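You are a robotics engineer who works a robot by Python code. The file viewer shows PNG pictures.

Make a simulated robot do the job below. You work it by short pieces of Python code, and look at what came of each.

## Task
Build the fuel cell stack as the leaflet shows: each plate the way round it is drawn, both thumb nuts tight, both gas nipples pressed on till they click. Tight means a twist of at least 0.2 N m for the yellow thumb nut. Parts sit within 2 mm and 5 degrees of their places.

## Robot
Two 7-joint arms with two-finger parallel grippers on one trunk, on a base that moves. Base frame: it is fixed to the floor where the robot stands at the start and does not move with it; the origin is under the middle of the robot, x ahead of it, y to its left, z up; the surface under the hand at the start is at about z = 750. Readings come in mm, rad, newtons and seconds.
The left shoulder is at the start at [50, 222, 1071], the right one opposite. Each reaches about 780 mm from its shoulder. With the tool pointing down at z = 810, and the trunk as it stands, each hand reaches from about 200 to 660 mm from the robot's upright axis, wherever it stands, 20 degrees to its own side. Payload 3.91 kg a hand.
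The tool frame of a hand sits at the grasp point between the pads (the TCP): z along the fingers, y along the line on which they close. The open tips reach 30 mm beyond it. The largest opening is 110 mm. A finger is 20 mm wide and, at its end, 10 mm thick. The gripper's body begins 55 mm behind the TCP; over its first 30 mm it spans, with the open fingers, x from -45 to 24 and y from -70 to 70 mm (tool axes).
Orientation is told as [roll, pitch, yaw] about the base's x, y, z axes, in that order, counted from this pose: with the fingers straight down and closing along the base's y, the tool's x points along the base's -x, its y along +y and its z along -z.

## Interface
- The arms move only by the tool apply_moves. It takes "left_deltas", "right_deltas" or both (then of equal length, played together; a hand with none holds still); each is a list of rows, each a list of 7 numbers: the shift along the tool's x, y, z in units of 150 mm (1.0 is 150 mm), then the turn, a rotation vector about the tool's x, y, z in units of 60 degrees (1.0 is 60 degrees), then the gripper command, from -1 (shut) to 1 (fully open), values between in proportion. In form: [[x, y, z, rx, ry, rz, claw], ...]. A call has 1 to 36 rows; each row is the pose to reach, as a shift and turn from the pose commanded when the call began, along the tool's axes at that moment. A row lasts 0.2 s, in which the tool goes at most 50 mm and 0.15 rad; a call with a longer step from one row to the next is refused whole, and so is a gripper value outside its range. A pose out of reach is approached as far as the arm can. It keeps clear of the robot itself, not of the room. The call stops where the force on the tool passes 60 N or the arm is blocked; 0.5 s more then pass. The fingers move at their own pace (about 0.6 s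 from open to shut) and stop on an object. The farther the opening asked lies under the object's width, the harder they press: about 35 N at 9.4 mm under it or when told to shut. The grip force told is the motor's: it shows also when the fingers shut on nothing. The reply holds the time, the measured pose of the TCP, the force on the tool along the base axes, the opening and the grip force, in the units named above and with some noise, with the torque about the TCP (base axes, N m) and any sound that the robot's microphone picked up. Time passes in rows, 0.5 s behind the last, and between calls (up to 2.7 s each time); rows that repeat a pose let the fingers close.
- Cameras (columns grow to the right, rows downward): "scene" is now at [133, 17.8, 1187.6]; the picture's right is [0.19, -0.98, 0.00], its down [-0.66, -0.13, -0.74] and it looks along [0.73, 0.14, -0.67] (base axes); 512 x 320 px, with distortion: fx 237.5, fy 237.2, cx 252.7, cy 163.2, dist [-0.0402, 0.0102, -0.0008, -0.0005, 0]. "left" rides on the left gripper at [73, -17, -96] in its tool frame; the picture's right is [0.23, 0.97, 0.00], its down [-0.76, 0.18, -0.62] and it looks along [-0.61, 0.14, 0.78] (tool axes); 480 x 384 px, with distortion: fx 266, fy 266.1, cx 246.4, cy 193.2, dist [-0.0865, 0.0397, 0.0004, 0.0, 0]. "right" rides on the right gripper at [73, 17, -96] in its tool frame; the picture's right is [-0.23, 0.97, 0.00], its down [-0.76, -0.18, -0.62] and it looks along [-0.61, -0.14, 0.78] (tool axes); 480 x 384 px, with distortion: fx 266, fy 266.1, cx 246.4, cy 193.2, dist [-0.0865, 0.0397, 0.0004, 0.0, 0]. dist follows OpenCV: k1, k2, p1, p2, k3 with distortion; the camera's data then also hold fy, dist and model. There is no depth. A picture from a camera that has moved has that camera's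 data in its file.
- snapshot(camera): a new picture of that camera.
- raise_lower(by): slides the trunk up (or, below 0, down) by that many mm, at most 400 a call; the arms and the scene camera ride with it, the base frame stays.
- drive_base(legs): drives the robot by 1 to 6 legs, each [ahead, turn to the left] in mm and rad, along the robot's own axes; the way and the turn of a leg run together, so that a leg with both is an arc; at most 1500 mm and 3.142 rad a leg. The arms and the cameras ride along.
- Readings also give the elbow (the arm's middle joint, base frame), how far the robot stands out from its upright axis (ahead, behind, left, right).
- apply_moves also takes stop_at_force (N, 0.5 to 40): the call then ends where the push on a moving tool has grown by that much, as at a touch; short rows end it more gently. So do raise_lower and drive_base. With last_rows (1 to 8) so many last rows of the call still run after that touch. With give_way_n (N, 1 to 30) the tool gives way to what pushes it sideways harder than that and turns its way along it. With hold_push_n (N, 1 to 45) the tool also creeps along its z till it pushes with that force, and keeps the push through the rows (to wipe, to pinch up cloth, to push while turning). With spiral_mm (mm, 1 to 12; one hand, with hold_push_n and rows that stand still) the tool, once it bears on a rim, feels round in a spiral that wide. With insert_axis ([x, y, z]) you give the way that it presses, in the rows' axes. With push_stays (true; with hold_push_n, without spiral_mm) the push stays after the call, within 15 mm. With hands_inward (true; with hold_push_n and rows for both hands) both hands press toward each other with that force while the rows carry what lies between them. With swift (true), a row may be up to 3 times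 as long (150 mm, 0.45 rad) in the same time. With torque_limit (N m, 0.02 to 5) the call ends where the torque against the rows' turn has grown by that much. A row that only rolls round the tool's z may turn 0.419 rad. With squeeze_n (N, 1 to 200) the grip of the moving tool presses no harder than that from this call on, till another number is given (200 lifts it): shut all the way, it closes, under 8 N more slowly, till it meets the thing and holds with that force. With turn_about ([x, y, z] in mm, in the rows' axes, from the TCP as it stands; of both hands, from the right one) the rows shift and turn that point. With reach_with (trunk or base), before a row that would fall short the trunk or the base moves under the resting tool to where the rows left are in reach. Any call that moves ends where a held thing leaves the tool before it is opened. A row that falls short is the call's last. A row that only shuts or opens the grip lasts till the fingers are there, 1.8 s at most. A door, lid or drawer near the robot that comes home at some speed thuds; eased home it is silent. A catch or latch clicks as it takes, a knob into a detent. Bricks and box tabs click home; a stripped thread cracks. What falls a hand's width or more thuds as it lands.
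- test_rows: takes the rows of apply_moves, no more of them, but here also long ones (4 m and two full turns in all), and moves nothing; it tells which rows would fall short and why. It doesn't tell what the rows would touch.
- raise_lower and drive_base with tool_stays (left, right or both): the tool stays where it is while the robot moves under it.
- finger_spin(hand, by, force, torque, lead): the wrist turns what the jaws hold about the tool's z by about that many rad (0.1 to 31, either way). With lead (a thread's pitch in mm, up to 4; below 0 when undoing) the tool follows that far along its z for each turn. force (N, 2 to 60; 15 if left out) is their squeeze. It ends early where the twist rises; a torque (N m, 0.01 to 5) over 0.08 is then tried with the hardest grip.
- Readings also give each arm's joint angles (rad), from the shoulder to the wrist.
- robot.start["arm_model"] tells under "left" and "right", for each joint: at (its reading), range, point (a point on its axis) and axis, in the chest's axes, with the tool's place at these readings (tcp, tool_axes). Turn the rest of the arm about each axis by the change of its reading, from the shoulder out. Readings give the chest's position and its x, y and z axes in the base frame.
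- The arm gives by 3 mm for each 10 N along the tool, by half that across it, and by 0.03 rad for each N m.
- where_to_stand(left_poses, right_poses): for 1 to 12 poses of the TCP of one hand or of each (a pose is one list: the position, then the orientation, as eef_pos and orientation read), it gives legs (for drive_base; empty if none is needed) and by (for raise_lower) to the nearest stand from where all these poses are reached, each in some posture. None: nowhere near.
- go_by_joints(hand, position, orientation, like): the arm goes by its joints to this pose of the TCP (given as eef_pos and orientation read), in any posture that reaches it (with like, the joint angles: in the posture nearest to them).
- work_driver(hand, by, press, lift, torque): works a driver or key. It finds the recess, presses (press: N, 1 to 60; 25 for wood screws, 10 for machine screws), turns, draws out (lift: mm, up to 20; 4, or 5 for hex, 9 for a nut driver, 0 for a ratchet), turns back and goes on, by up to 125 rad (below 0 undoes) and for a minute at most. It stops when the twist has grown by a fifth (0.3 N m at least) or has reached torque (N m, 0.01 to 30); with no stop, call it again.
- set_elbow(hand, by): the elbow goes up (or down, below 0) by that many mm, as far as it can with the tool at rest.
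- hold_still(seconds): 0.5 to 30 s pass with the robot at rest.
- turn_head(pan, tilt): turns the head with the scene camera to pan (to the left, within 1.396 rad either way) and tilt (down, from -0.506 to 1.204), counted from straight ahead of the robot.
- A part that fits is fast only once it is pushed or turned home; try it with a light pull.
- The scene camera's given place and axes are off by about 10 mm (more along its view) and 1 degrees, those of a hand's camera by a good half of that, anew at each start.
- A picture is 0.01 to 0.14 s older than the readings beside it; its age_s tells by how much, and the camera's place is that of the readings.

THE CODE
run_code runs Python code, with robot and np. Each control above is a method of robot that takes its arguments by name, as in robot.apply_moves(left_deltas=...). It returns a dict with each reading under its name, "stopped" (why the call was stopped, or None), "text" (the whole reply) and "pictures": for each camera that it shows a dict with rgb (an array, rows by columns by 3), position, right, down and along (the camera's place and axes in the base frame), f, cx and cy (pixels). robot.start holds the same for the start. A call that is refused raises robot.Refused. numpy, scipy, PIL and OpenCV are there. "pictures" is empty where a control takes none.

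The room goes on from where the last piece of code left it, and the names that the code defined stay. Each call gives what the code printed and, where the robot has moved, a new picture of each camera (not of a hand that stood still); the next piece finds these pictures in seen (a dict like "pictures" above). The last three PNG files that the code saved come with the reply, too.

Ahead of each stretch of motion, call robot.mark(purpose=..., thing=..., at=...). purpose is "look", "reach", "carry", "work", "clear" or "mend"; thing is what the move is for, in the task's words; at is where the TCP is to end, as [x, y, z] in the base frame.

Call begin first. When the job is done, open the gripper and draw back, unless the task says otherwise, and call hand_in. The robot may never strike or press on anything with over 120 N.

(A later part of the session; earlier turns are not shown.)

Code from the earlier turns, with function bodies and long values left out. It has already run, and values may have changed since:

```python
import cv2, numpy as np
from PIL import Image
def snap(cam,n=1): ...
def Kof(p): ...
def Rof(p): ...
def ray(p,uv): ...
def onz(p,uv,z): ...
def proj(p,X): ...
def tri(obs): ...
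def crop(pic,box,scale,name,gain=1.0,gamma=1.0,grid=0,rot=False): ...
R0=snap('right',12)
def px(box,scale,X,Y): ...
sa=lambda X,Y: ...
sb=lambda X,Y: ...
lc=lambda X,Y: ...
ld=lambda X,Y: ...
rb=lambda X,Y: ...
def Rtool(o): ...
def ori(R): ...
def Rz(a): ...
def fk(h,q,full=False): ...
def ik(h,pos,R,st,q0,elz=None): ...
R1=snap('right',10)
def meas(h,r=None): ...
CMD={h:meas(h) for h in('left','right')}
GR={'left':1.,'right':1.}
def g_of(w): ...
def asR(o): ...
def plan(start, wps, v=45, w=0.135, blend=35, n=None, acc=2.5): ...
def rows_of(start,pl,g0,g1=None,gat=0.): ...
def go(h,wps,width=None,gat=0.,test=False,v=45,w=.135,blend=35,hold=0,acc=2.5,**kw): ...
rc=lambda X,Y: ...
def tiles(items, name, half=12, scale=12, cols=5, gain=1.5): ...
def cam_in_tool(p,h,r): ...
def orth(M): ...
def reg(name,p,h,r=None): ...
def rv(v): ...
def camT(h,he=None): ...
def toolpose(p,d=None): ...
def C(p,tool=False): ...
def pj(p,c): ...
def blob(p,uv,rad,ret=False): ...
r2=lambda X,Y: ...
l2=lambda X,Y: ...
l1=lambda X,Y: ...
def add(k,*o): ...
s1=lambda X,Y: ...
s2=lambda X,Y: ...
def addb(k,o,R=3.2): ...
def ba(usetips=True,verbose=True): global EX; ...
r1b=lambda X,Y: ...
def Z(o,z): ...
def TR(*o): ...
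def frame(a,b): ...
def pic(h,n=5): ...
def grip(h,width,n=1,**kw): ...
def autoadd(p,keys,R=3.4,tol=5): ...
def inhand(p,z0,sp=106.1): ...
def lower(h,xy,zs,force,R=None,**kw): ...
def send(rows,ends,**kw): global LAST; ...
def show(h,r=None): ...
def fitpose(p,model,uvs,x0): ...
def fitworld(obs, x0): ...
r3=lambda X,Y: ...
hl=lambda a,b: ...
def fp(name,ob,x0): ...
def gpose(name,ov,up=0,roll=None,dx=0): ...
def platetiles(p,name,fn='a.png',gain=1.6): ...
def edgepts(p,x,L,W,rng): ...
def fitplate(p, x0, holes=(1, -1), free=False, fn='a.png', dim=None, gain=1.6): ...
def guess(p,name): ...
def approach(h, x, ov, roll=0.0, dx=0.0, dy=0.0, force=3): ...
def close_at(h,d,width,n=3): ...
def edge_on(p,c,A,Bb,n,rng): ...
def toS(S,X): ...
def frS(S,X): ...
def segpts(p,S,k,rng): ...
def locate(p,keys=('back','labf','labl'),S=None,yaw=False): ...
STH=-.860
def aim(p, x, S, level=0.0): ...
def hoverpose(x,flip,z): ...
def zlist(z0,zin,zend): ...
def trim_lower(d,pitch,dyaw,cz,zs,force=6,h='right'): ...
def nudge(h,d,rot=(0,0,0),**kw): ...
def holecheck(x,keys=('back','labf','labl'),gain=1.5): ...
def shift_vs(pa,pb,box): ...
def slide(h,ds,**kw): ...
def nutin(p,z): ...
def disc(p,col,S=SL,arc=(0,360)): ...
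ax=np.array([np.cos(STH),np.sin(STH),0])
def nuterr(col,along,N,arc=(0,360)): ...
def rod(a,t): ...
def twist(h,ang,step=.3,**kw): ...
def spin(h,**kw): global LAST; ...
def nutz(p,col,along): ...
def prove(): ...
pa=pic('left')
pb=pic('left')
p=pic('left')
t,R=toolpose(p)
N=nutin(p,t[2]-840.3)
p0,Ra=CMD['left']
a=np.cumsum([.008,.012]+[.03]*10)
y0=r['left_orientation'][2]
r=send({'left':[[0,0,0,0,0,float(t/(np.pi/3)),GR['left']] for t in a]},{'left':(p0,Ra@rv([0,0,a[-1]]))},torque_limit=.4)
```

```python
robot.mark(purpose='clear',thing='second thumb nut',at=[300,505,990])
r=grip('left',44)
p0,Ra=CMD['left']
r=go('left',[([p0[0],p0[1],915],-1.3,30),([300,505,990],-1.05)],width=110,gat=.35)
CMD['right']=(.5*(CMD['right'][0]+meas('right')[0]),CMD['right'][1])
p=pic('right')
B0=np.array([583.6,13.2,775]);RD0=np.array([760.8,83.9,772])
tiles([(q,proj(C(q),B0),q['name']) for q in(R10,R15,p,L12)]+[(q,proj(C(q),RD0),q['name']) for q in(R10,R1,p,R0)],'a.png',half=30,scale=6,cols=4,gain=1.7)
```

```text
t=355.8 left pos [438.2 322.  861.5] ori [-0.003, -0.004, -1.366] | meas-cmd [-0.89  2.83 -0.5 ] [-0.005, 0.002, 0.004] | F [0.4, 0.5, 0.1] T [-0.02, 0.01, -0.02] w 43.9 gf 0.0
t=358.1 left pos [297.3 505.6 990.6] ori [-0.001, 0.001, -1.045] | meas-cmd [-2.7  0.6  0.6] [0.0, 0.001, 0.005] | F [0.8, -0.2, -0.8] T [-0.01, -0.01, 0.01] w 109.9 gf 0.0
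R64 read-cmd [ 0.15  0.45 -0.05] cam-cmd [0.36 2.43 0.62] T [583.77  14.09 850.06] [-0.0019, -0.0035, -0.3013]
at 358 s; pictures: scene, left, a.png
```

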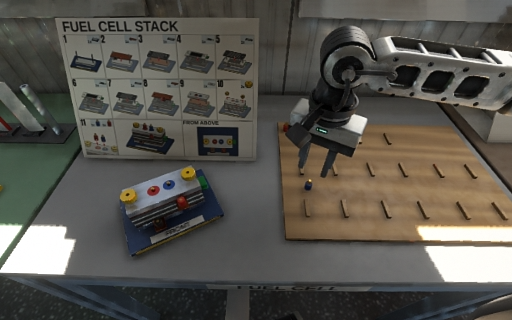

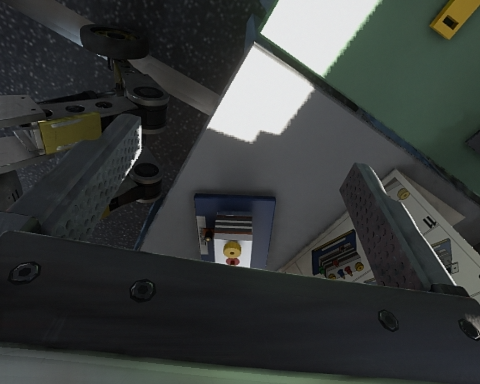

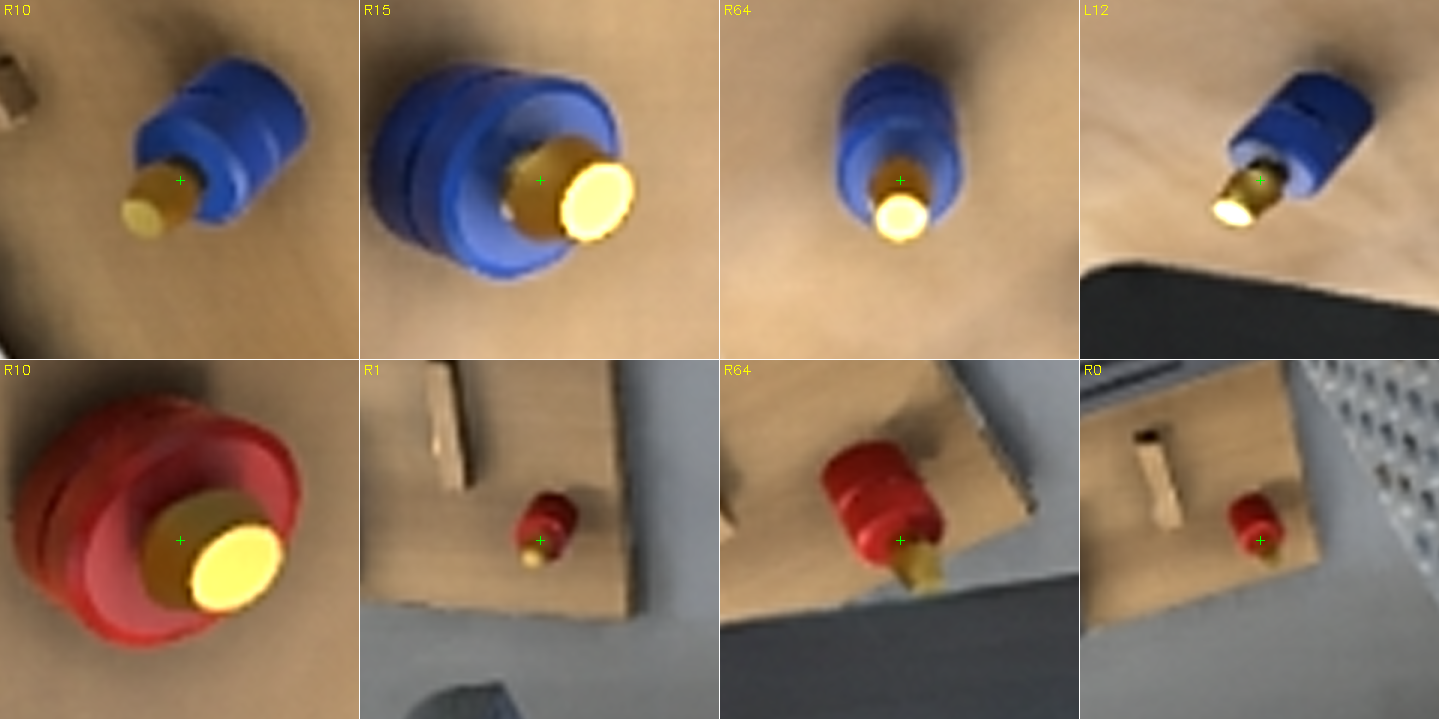

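```python
def tl(q,X0,i,j,X,Y):return (q,proj(C(q),X0)+(np.array([X-360*i,Y-360*j])-180)/6)
BT,e=TR(tl(R10,B0,0,0,142,217),tl(R15,B0,1,0,597,201),tl(p,B0,2,0,901,217));print('blue tip',BT,e)
print(TR(tl(R10,B0,0,0,142,217),tl(R15,B0,1,0,597,201),tl(p,B0,2,0,901,217),tl(L12,B0,3,0,1232,212)))
RT,e=TR(tl(R10,RD0,0,1,236,568),tl(R1,RD0,1,1,531,557),tl(p,RD0,2,1,930,583));print('red tip',RT,e)
out=[]
for q,X0,tip in[(R10,B0,BT),(R15,B0,BT),(p,B0,BT),(R10,RD0,RT),(p,RD0,RT)]:
    uv=proj(C(q),X0);sc=5;M_=np.array([[1/sc,0,uv[0]-30],[0,1/sc,uv[1]-30]]);im=np.ascontiguousarray(np.clip(cv2.warpAffine(q['rgbf'],M_,(300,300),flags=cv2.INTER_CUBIC|cv2.WARP_INVERSE_MAP)*1.7,0,255).astype(np.uint8))
    for z,rad in[(756.5,7.5),(tip[2]-10,7.5),(tip[2],2.8)]:
        W=[[tip[0]+rad*np.cos(a),tip[1]+rad*np.sin(a),z] for a in np.linspace(0,6.283,30)];cv2.polylines(im,[((proj(C(q),W)-uv+30)*sc).round().astype(np.int32)],True,(0,255,0),1)
    out.append(im)
Image.fromarray(np.hstack(out)).save('a.png')
```

```text
blue tip [583.82  13.08 783.79] [np.float64(0.2624285739489176), np.float64(0.24230942344287482), np.float64(0.024526754633038828)]
(array([583.84,  13.05, 783.08]), [np.float64(0.4922679950429547), np.float64(0.5153465624035178), np.float64(0.32370641813115547), np.float64(0.8194128295652312)])
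red tip [760.87  84.13 781.87] [np.float64(0.4535192121245109), np.float64(0.381428781926983), np.float64(0.6787905887660661)]
at 358 s; pictures: a.png
```

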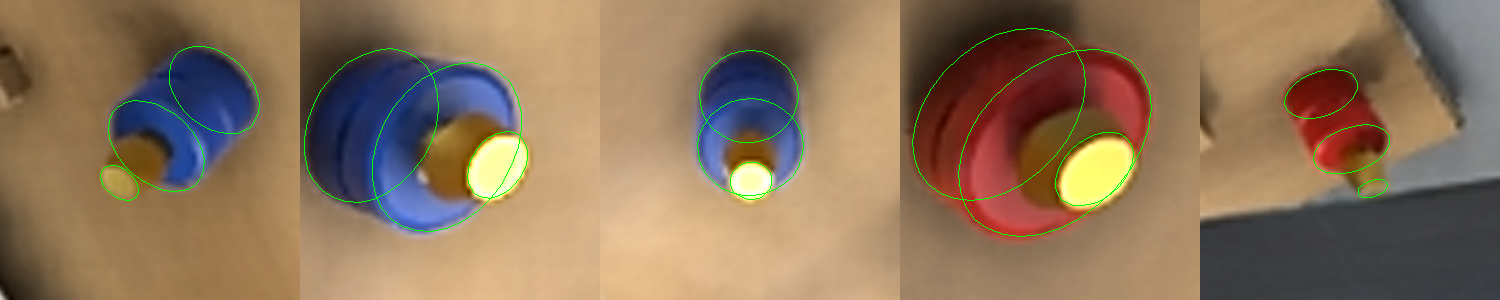

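```python
robot.mark(purpose='reach',thing='blue gas nipple',at=[583.8,13,792])
p0,Ra=CMD['right'];t,R=toolpose(p);tg=p0+np.array([BT[0],BT[1],792.3])-t
Rv=Rtool([.001,.002,-.55])
r=go('right',[(tg+[0,0,30],Rv,10),(tg,Rv)],v=16)
p=pic('right')
def nipin(p,z):
    ct=C(p,True);u0=proj(ct,[0,0,z]);im=p['rgbf'];s=6;half=16
    M_=np.array([[1/s,0,u0[0]-half],[0,1/s,u0[1]-half]]);c=cv2.warpAffine(im,M_,(2*half*s,)*2,flags=cv2.INTER_LINEAR|cv2.WARP_INVERSE_MAP)
    y=c[...,1];m=(y>.5*(np.percentile(y,99)+np.percentile(y,80))).astype(np.uint8);n,lab,st,cen=cv2.connectedComponentsWithStats(m);i=1+st[1:,4].argmax()
    u_=cen[i]/s+u0-half;N=onz(ct,u_,z);print('tip in tool',N,u_,'dia px',st[i,2:4]/s);return N
ZP=p['T'][0][2]-783.4;N=nipin(p,ZP);crop(p,(200,120,320,220),8,'a.png',gain=1.5,grid=10)
```

```text
t=359.8 right pos [584.2  12.7 793.3] ori [-0.002, -0.005, -0.548] | meas-cmd [0.51 0.27 1.11] [-0.006, -0.004, 0.002] | F [-0.8, 0.2, 0.1] T [-0.01, -0.02, -0.02] w 34.3 gf 0.0
R65 read-cmd [0.51 0.27 1.11] cam-cmd [1.03 2.77 0.02] T [584.08  13.08 792.59] [-0.0023, -0.004, -0.5478]
tip in tool [-0.89 -0.13  9.19] [258.42 191.33] dia px [10.33  8.  ]
at 360 s; pictures: scene, right, a.png
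```

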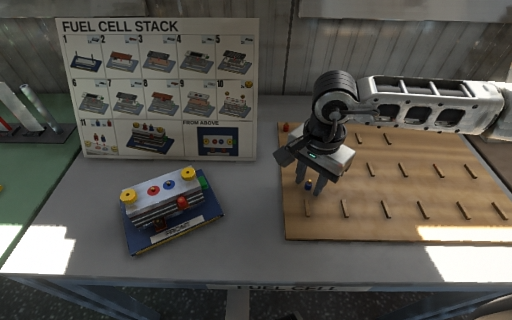

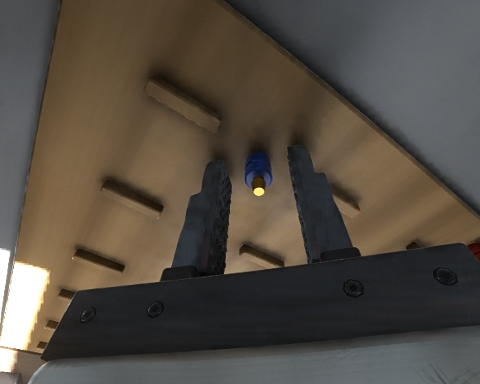

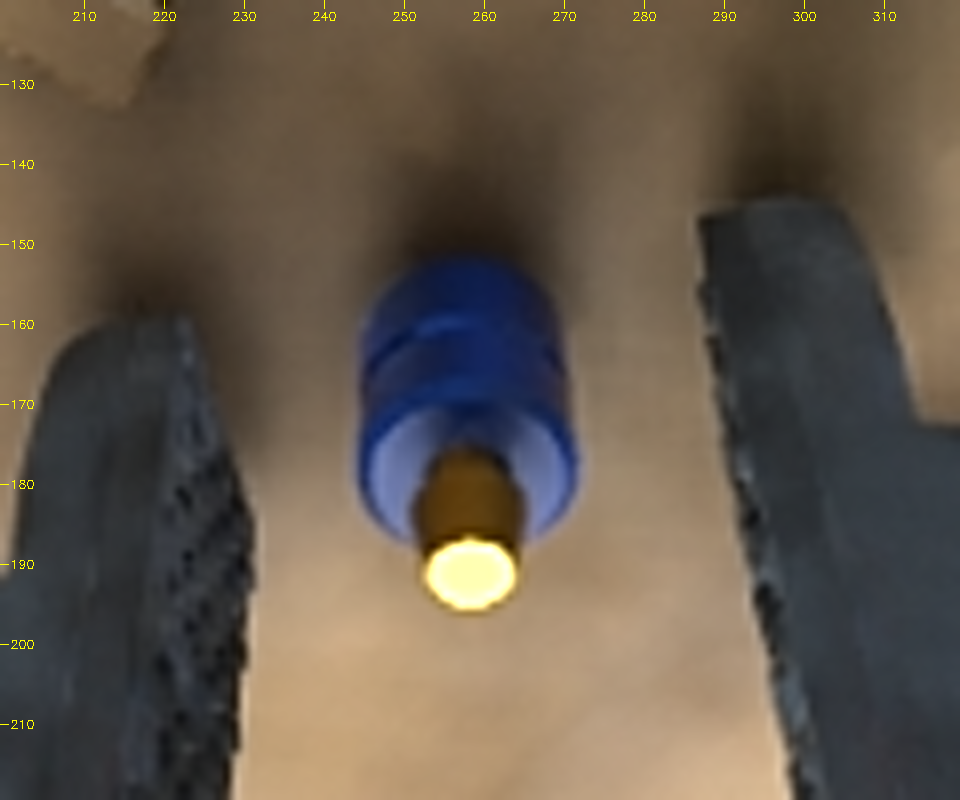

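```python
r=grip('right',0)
p=pic('right');N=nipin(p,ZP);PN=p
assert 11<r['right_width']<17
BP=np.array([483.6,267.8]);RP=np.array([465.3,289.0])
robot.mark(purpose='carry',thing='blue gas nipple',at=[*BP,861])
p0,Ra=CMD['right'];Rv=Rtool([.001,.001,STH]);o=BP-(Rv@[N[0],N[1],0])[:2]
r=go('right',[(p0+[-4,8,100],Ra,55),([o[0]+8,o[1]-20,903],Rv,20),([*o,878],Rv)])
p=pic('right');crop(p,(180,70,330,220),7,'a.png',gain=1.3,grid=10)
a=disc(p,'red');t,R=toolpose(p);e=(a+28*ax-(t+R@[N[0],N[1],35]))[:2];print(e,(R.T@[*e,0])[:2])
```

```text
t=360.4 right pos [584.2  12.7 793.2] ori [-0.004, -0.005, -0.555] | meas-cmd [0.51 0.27 1.01] [-0.008, -0.003, -0.005] | F [-0.3, -0.4, -0.4] T [0.02, 0.0, 0.0] w 13.7 gf 35.2
R66 read-cmd [0.51 0.27 1.01] cam-cmd [ 1.04  1.44 -0.76] T [584.08  12.81 792.39] [-0.0026, -0.0042, -0.5543]
tip in tool [-0.93 -0.15  9.19] [258.38 191.4 ] dia px [10.17  8.  ]
t=363.1 right pos [482.6 268.9 875.6] ori [0.0, -0.003, -0.858] | meas-cmd [-0.51  0.3  -2.4 ] [-0.004, -0.002, 0.002] | F [-0.8, 0.2, -0.6] T [-0.02, -0.01, 0.02] w 13.6 gf 35.0
R67 read-cmd [-0.51  0.3  -2.4 ] cam-cmd [-0.13  1.79 -2.21] T [482.91 269.07 876.72] [0.0008, -0.0027, -0.8588]
R67 red [465.4  288.57 824.7 ] r 10.94 72 0.07
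[ 0.19 -0.86] [-0.77 -0.42]
at 363 s; pictures: scene, right, a.png
```

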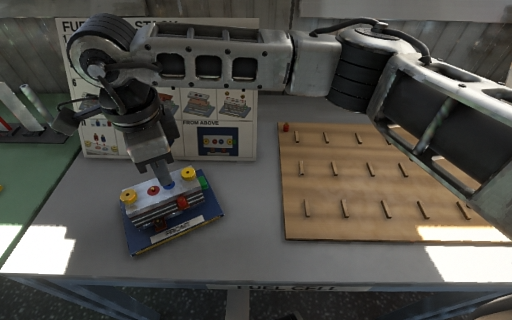

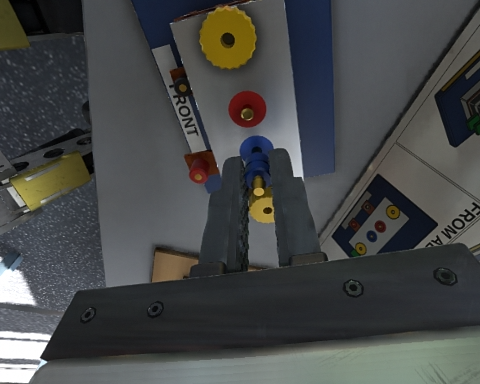

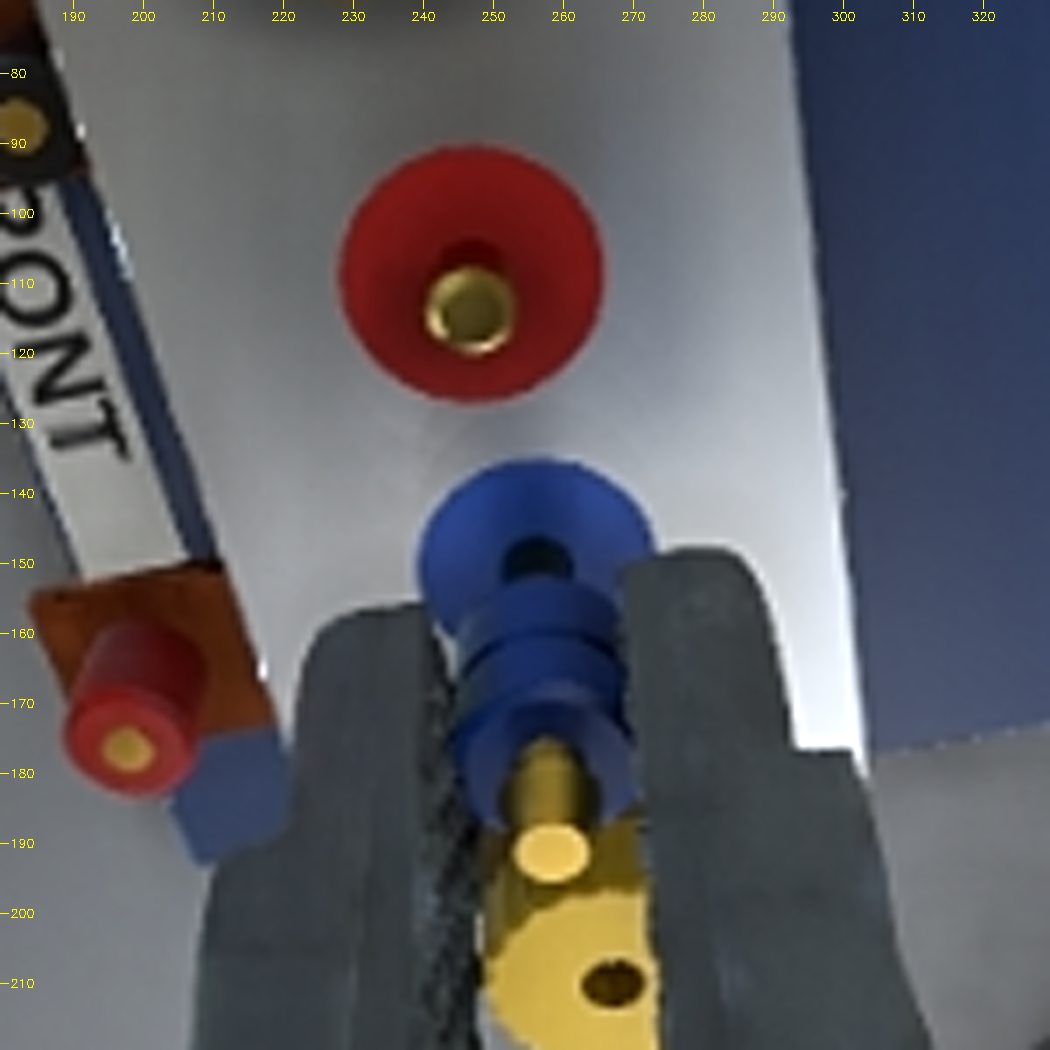

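```python
p0,Ra=CMD['right'];z=p0[2]
r=lower('right',p0[:2]+.7*e,[z-2,z-4.5]+list(np.arange(z-6.5,858,-1.5)),4)
p=pic('right');crop(p,(180,70,330,220),7,'a.png',gain=1.3,grid=10)
a=disc(p,'red');t,R=toolpose(p);e=(a+28*ax-(t+R@[N[0],N[1],35]))[:2];print(e,(R.T@[*e,0])[:2]);nipin(p,ZP)
```

```text
t=366.1 right pos [484.1 268.3 860.4] ori [-0.002, -0.005, -0.858] | meas-cmd [ 0.86  0.3  -0.01] [-0.007, -0.002, 0.002] | F [-0.6, -1.3, -1.6] T [-0.08, 0.05, 0.04] w 13.6 gf 35.6
    ['heard: snap', "stopped in row 11 (right hand): the force on the tool changed by as much as was asked; the commanded pose now lies on the row's line, as far along as the tool got"]
R68 read-cmd [ 0.86  0.3  -0.01] cam-cmd [-0.34  1.33 -2.4 ] T [483.48 268.37 859.93] [-0.0012, -0.0039, -0.8589]
R68 red [465.32 289.52 824.7 ] r 10.93 72 0.07
[-0.44  0.86] [0.94 0.23]
tip in tool [-0.91 -0.11  9.19] [258.47 191.35] dia px [10.33  8.17]
at 366 s; pictures: scene, right, a.png
```

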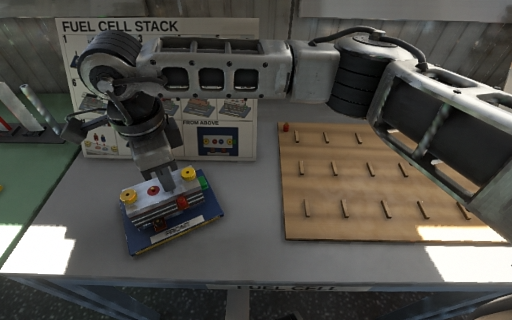

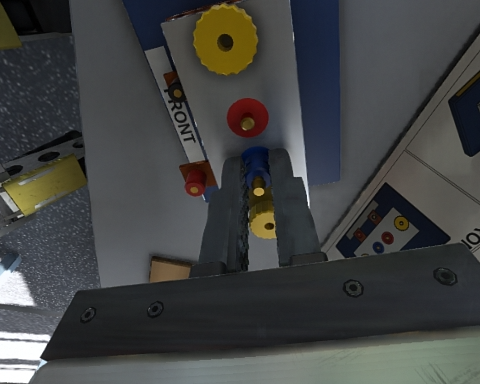

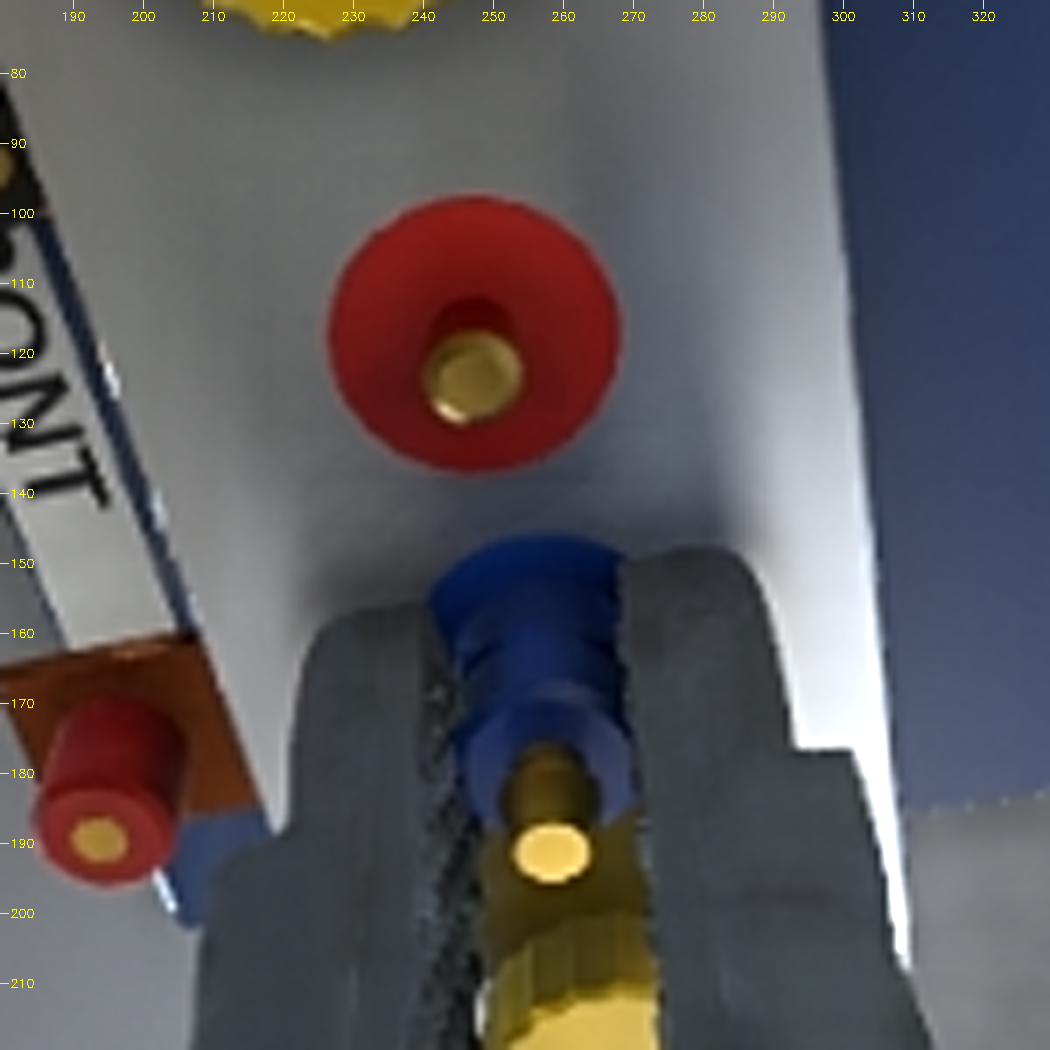

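```python
robot.mark(purpose='work',thing='blue gas nipple',at=[*BP,860])
r=slide('right',[[.3,0,1.5],[.4,.1,3.2],[.4,.1,3.8]])
r=slide('right',[[0,0,-2],[0,0,-4],[0,0,-4.8]])
```

```text
t=366.7 right pos [484.1 268.3 860.4] ori [-0.001, -0.005, -0.859] | meas-cmd [ 1.04 -0.08  3.79] [-0.006, -0.002, 0.001] | F [0.5, -3.6, 3.5] T [-0.13, 0.07, 0.02] w 13.6 gf 35.0
t=367.5 right pos [484.  268.3 860.4] ori [-0.001, -0.005, -0.859] | meas-cmd [ 0.94 -0.07 -1.01] [-0.006, -0.002, 0.001] | F [2.7, -2.7, -3.8] T [-0.05, 0.04, 0.01] w 13.6 gf 35.2
at 367 s; pictures: scene
```

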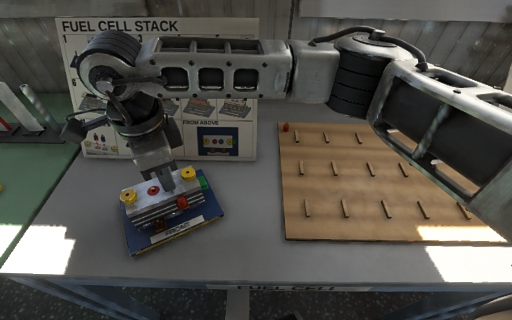

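```python
robot.mark(purpose='clear',thing='blue gas nipple',at=[*BP,905])
r=grip('right',32)
robot.mark(purpose='reach',thing='red gas nipple',at=[760.9,84.1,792])
p0,Ra=CMD['right'];Rv=Rtool([.002,.002,.19])
wp=[([p0[0],p0[1],912],STH,20),([640,55,890],.19,55),([759.9,83.3,868],Rv,25),([759.9,83.3,826],Rv)]
go('right',wp+[([760.9,84.1,792],Rv)],test=True)
r=go('right',wp);print(r['right_joint angles'])
p=pic('right');crop(p,(180,70,330,220),7,'a.png',gain=1.6,grid=10)
Zr=p['T'][0][2]-783.2;N=nipin(p,Zr)
```

```text
t=368.4 right pos [484.  268.4 860.5] ori [-0.001, -0.005, -0.859] | meas-cmd [ 0.94  0.03 -0.91] [-0.006, -0.002, 0.001] | F [-0.3, -0.6, 0.2] T [-0.02, 0.0, -0.06] w 31.7 gf 0.0
16 every row is in reach
t=372.0 right pos [759.6  83.1 827.1] ori [-0.003, -0.005, 0.191] | meas-cmd [-0.3 -0.2  1.1] [-0.004, -0.008, 0.001] | F [-0.7, 0.7, 0.5] T [-0.01, -0.04, 0.0] w 31.7 gf 0.1
[1.393, 0.571, -1.421, 1.129, -1.731, 1.553, -2.283]
R69 read-cmd [-0.3 -0.2  1.1] cam-cmd [1.87 1.91 0.69] T [760.17  83.61 826.52] [-0.0008, -0.0032, 0.1912]
tip in tool [-8.48 -7.28 43.32] [248.22 168.79] dia px [20.33  6.33]
at 372 s; pictures: scene, right, a.png
```

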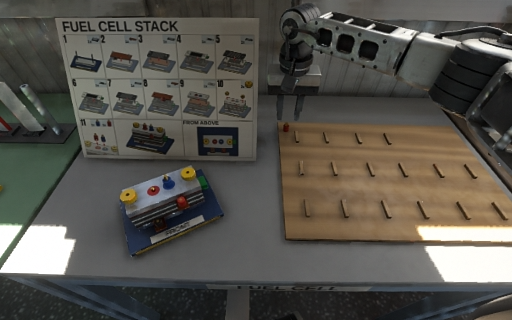

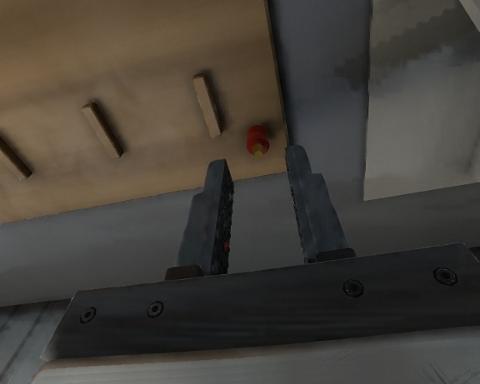

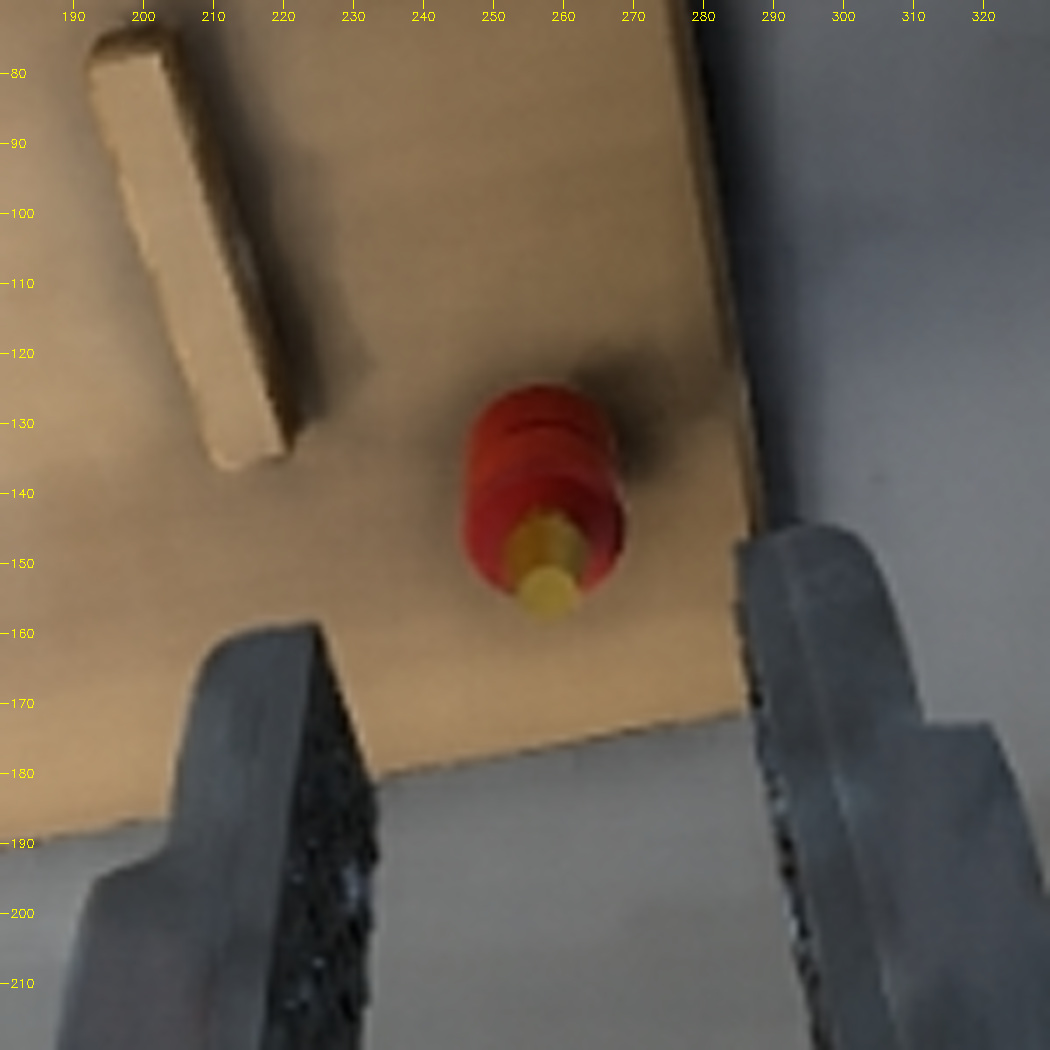

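```python
ct=C(p,True);N=onz(ct,px((180,70),7,547,593),Zr);print(N,'rib',onz(ct,px((180,70),7,287,452),Zr+20.5))
p0,Ra=CMD['right'];tg=p0+Ra@(N-[-.5,0,9.2])
r=go('right',[(tg+[0,0,18],Ra,8),(tg,Ra)],v=13,width=27)
p=pic('right');crop(p,(200,120,320,220),8,'a.png',gain=1.9,grid=10)
```

```text
[ 0.71  0.57 43.32] rib [  9.07 -22.4   63.82]
t=373.3 right pos [758.7  85.3 796.7] ori [-0.005, -0.005, 0.191] | meas-cmd [0.17 1.62 4.82] [-0.006, -0.008, 0.001] | F [-0.4, -0.1, 3.8] T [-0.1, 0.03, -0.01] w 26.7 gf 0.2
R70 read-cmd [0.17 1.62 4.82] cam-cmd [-0.08  1.75  3.27] T [758.57  84.6  794.22] [-0.0027, -0.0033, 0.1905]
at 373 s; pictures: scene, right, a.png
```

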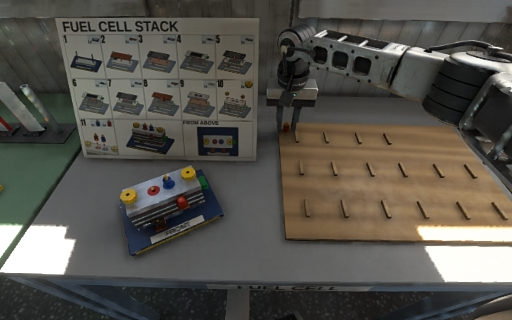

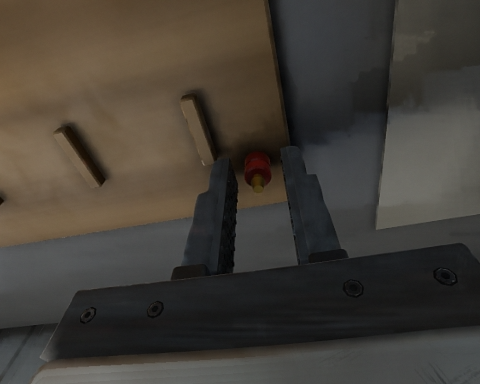

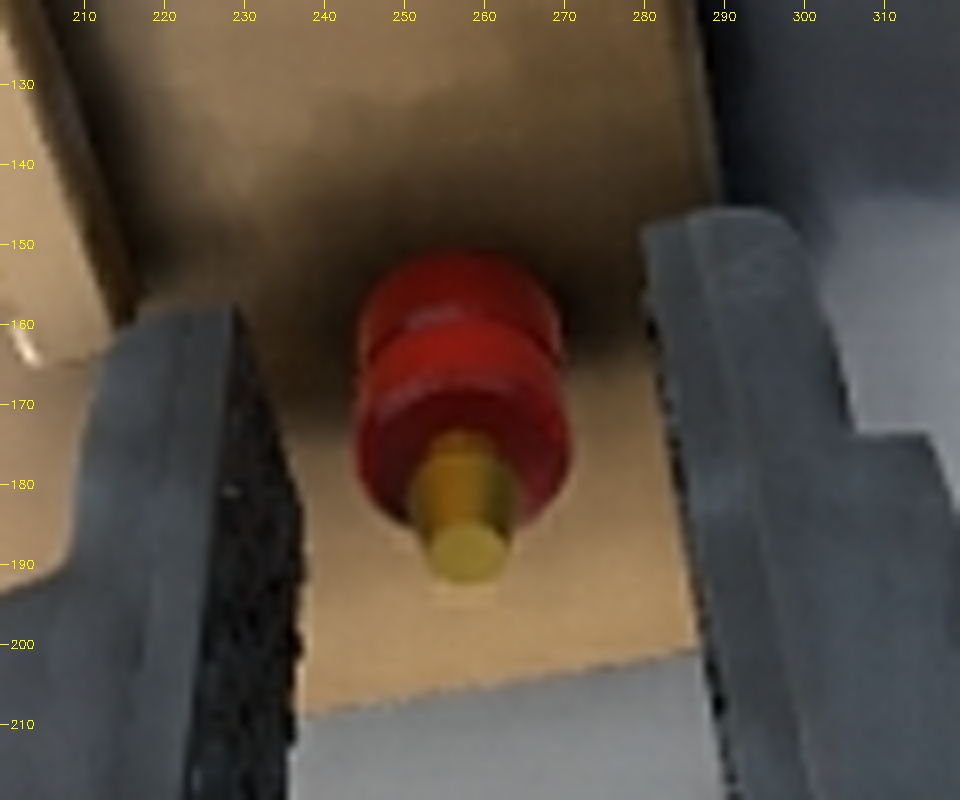

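```python
r=send({'right':[[0,0,-.5/150,0,0,0,g_of(20)]]*2+[[0,0,-.5/150,0,0,0,-1]]},{'right':(CMD['right'][0]+[0,0,.5],CMD['right'][1])})
p=pic('right');tiles([(PN,(258,172),'blue'),(p,(258,172),'red')],'a.png',half=30,scale=10,cols=2,gain=1.9)
```

```text
t=374.5 right pos [758.9  84.9 796.8] ori [-0.005, -0.006, 0.192] | meas-cmd [0.37 1.22 4.42] [-0.005, -0.009, 0.002] | F [-0.6, -1.2, 2.0] T [-0.03, 0.0, -0.03] w 13.8 gf 34.8
R71 read-cmd [0.37 1.22 4.42] cam-cmd [0.57 1.6  3.56] T [758.77  84.43 794.64] [-0.0036, -0.0029, 0.1914]
at 375 s; pictures: scene, right, a.png
```

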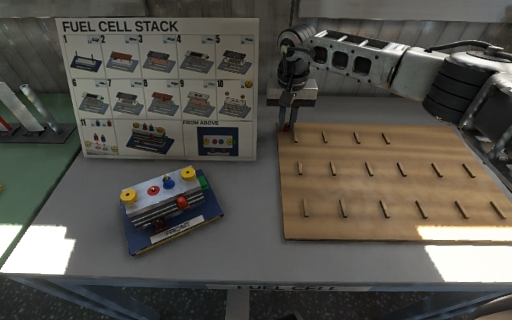

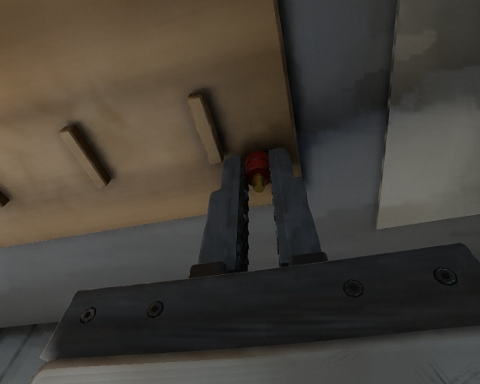

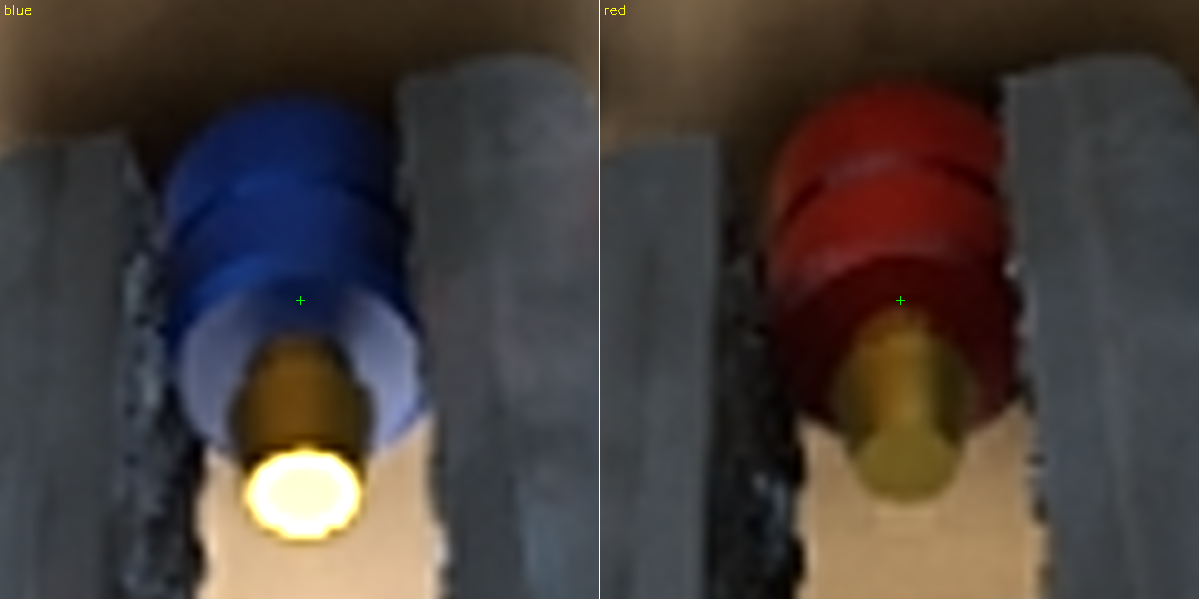

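```python
robot.mark(purpose='carry',thing='red gas nipple',at=[*RP,864])
N=np.array([-.6,.1,38.5])
p0,Ra=CMD['right'];Rv=Rtool([.002,-.006,STH]);o=RP-(Rv@N)[:2]
wp=[(p0+[0,0,80],Ra,30),([640,55,900],.1,55),([o[0]+14,o[1]-18,922],Rv,14),([*o,905],Rv,8),([*o,880],Rv)]
go('right',wp,test=True)
r=go('right',wp)
p=pic('right');crop(p,(180,70,330,220),7,'a.png',gain=1.3,grid=10)
a=disc(p,'red',arc=(105,255));t,R=toolpose(p);e=(a-(t+R@N))[:2];print(e,(R.T@[*e,0])[:2])
def nutref(q):
    return onz(C(q),blob(q,proj(C(q),[439.3,319,839.4]),6.3),839.4)
d0=disc(R67,'red')-nutref(R67);e2=(nutref(p)+d0-(t+R@N))[:2];print(d0,e2)
```

```text
16 every row is in reach
t=378.1 right pos [463.7 290.2 880.5] ori [0.006, -0.011, -0.862] | meas-cmd [-0.92  0.69  0.5 ] [-0.001, -0.006, -0.002] | F [-0.4, -0.2, -0.6] T [0.0, -0.01, 0.0] w 13.8 gf 34.9
R72 read-cmd [-0.92  0.69  0.5 ] cam-cmd [ 0.61  1.89 -0.2 ] T [464.42 290.13 880.13] [0.0054, -0.0094, -0.8618]
R72 red [464.97 289.85 824.7 ] r 10.96 72 0.08
[-0.31  0.25] [ 0.4  -0.07]
R67 red [465.4  288.57 824.7 ] r 10.94 72 0.07
[ 26.03 -29.87 -14.7 ] [-0.22 -0.02]
at 378 s; pictures: scene, right, a.png
```

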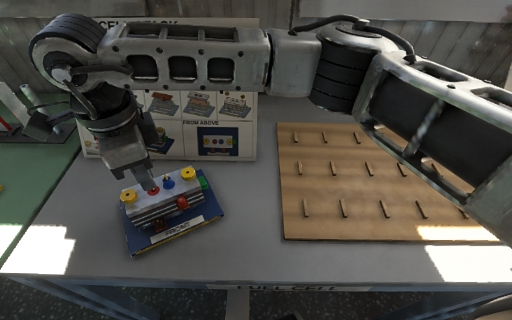

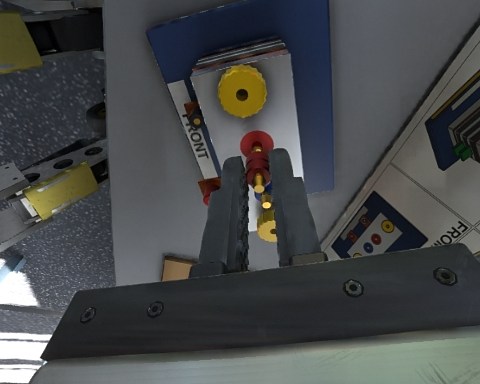

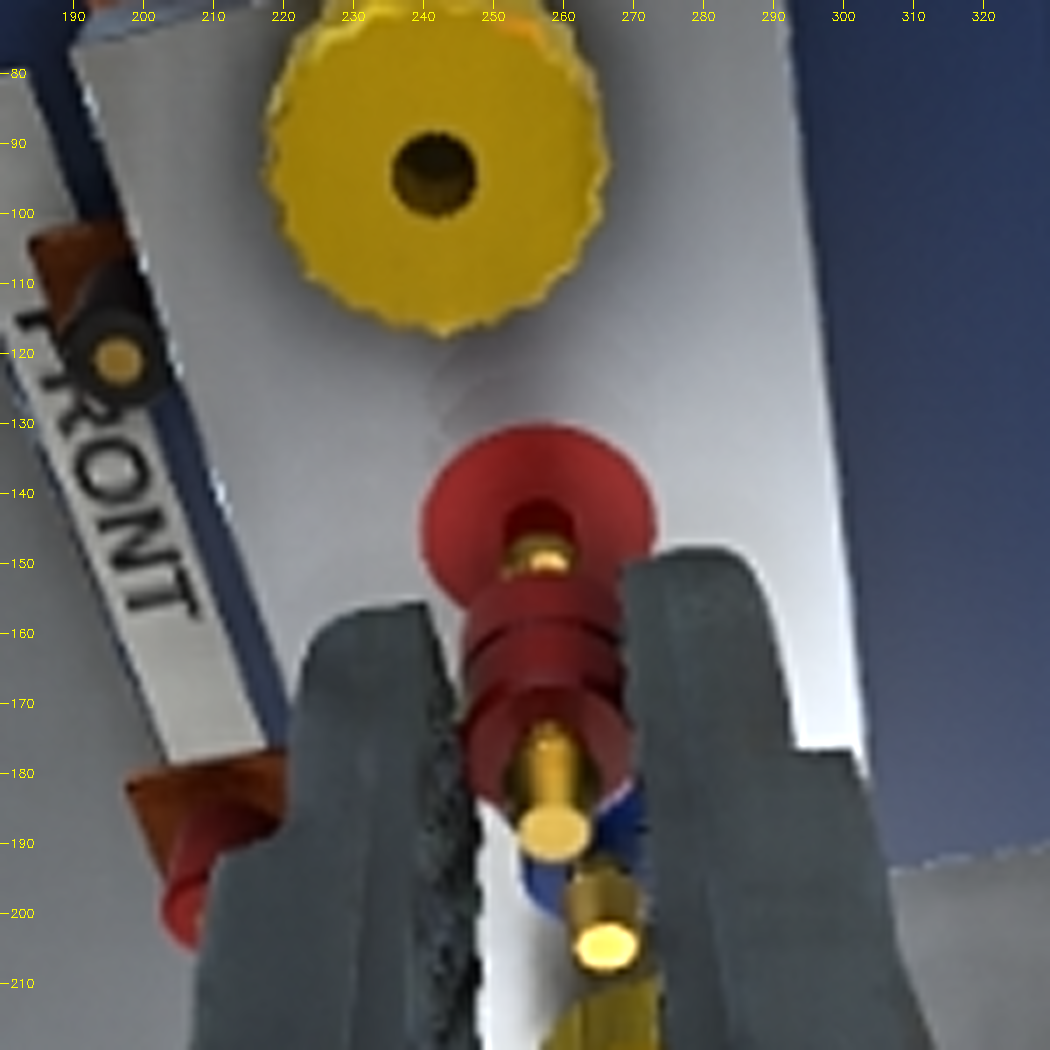

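```python
robot.mark(purpose='work',thing='red gas nipple',at=[*RP,863])
p0,Ra=CMD['right'];z=p0[2]
r=lower('right',p0[:2]+[-.2,.15],[z-2,z-4.5]+list(np.arange(z-6.5,859,-1.5)),6)
p=pic('right');crop(p,(180,70,330,220),7,'a.png',gain=1.3,grid=10)
t,R=toolpose(p);e=(nutref(p)+d0-(t+R@N))[:2];print(e,(R.T@[*e,0])[:2])
```

```text
t=381.2 right pos [463.7 290.3 862.3] ori [0.006, -0.008, -0.859] | meas-cmd [-0.72  0.64 -0.  ] [0.001, -0.004, 0.001] | F [0.0, 0.6, 0.8] T [-0.03, 0.04, 0.0] w 13.8 gf 35.0
    ['heard: snap', "stopped in row 12 (right hand): the force on the tool changed by as much as was asked; the commanded pose now lies on the row's line, as far along as the tool got"]
R73 read-cmd [-0.72  0.64 -0.  ] cam-cmd [0.13 1.31 0.61] T [464.2  290.15 862.42] [0.0045, -0.0076, -0.8596]
[ 0.29 -0.3 ] [-0.41  0.02]
at 381 s; pictures: scene, right, a.png
```

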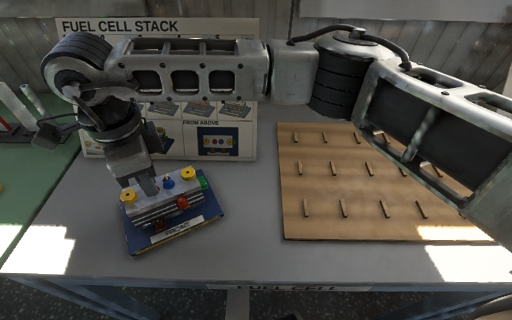

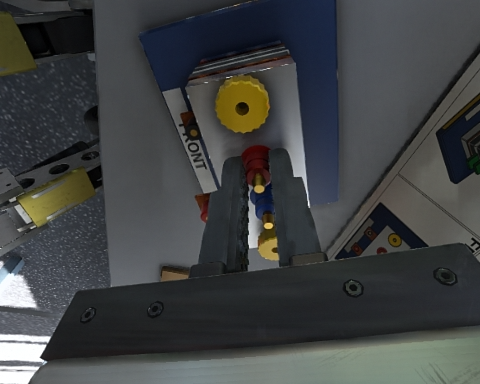

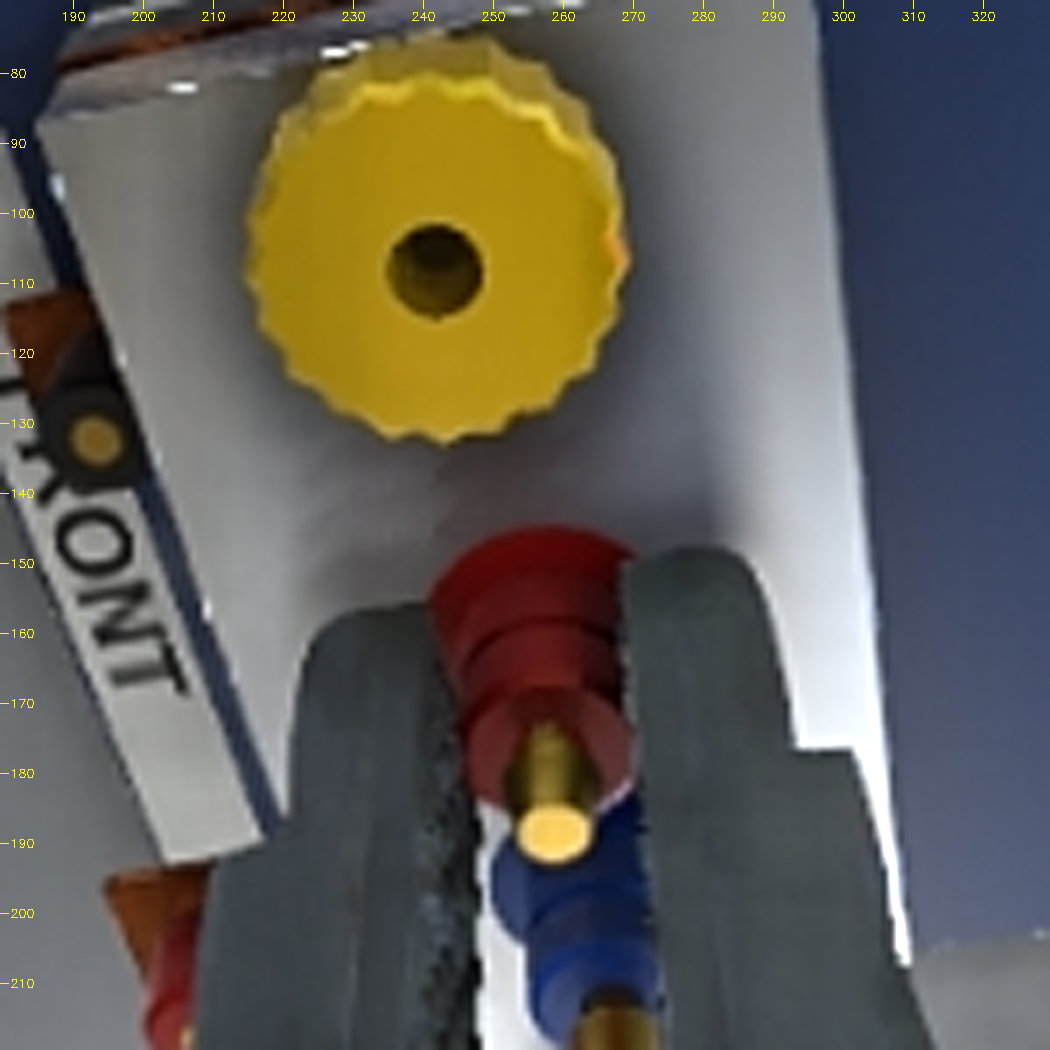

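```python
import inspect
print(meas('right'), CMD['right'][0])
robot.mark(purpose='work',thing='red gas nipple',at=[464,290,862])
r=slide('right',[[0,0,1.5],[0,0,3.2],[0,0,3.8]])
print(r['text'] if isinstance(r,dict) else r)
r=slide('right',[[0,0,-2],[0,0,-4],[0,0,-4.8]])
print(r['text'] if isinstance(r,dict) else r)
```

```text
(array([463.7, 290.3, 862.3]), array([[-0.65,  0.76,  0.01],
       [ 0.76,  0.65, -0.  ],
       [-0.01,  0.01, -1.  ]])) [464.42 289.66 862.3 ]
t=381.9 right pos [463.7 290.3 862.3] ori [0.005, -0.008, -0.859] | meas-cmd [-0.74  0.65  3.8 ] [0.0, -0.004, 0.001] | F [0.0, -0.3, 7.5] T [-0.11, 0.11, -0.01] w 13.8 gf 35.2
time: 381.9
left_eef_pos: [297.1, 504.7, 990.3]
left_orientation: [0.0, 0.002, -1.045]
left_ft_force: [0.3, 0.5, 0.2]
left_torque: [0.02, 0.0, 0.02]
left_width: 109.9
left_gripper_force: 0.1
left_joint angles: [1.529, 1.332, -1.136, 1.97, 1.719, -1.939, -0.885]
left_elbow: [28.6, 530.7, 1075.0]
right_eef_pos: [463.7, 290.3, 862.3]
right_orientation: [0.005, -0.008, -0.859]
right_ft_force: [0.0, -0.3, 7.5]
right_torque: [-0.11, 0.11, -0.01]
right_width: 13.8
right_gripper_force: 35.2
right_joint angles: [1.44, -0.042, -1.471, 1.405, -1.723, 1.658, -0.346]
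right_elbow: [548.8, 14.0, 1034.7]
right joints allow a turn about the tool's z of: [3.491, -2.618]
trunk travel left (down, up): [-311.0, 171.0]
robot x, y, heading: [157.1, 16.1, 0.505]
stands out: [463.0, 293.0, 572.0, 293.0]
chest position: [153.3, 15.9, 1069.3]
chest axes: [[0.8764, 0.4815, 0.0005], [-0.4815, 0.8764, 0.0002], [-0.0003, -0.0004, 1.0]]
head pan, tilt: [-0.272, 0.852]
t=382.8 right pos [463.8 290.3 862.3] ori [0.002, -0.008, -0.86] | meas-cmd [-0.62  0.63 -1.  ] [-0.002, -0.001, -0.0] | F [1.1, 0.0, -2.3] T [-0.02, 0.12, 0.04] w 13.8 gf 35.3
time: 382.8
left_eef_pos: [297.2, 505.1, 989.9]
left_orientation: [-0.001, 0.002, -1.045]
left_ft_force: [-0.2, -0.4, 0.5]
left_torque: [0.0, -0.02, 0.0]
left_width: 109.9
left_gripper_force: 0.0
left_joint angles: [1.529, 1.332, -1.136, 1.969, 1.719, -1.941, -0.885]
left_elbow: [28.6, 530.7, 1075.0]
right_eef_pos: [463.8, 290.3, 862.3]
right_orientation: [0.002, -0.008, -0.86]
right_ft_force: [1.1, 0.0, -2.3]
right_torque: [-0.02, 0.12, 0.04]
right_width: 13.8
right_gripper_force: 35.3
right_joint angles: [1.442, -0.042, -1.471, 1.405, -1.721, 1.658, -0.346]
right_elbow: [548.8, 14.0, 1034.7]
right joints allow a turn about the tool's z of: [3.491, -2.618]
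trunk travel left (down, up): [-311.0, 171.0]
robot x, y, heading: [157.0, 16.1, 0.505]
stands out: [463.0, 293.0, 572.0, 293.0]
chest position: [153.6, 16.2, 1069.1]
chest axes: [[0.8764, 0.4816, -0.0002], [-0.4816, 0.8764, 0.0], [0.0001, 0.0001, 1.0]]
head pan, tilt: [-0.272, 0.852]
at 383 s; pictures: scene
```

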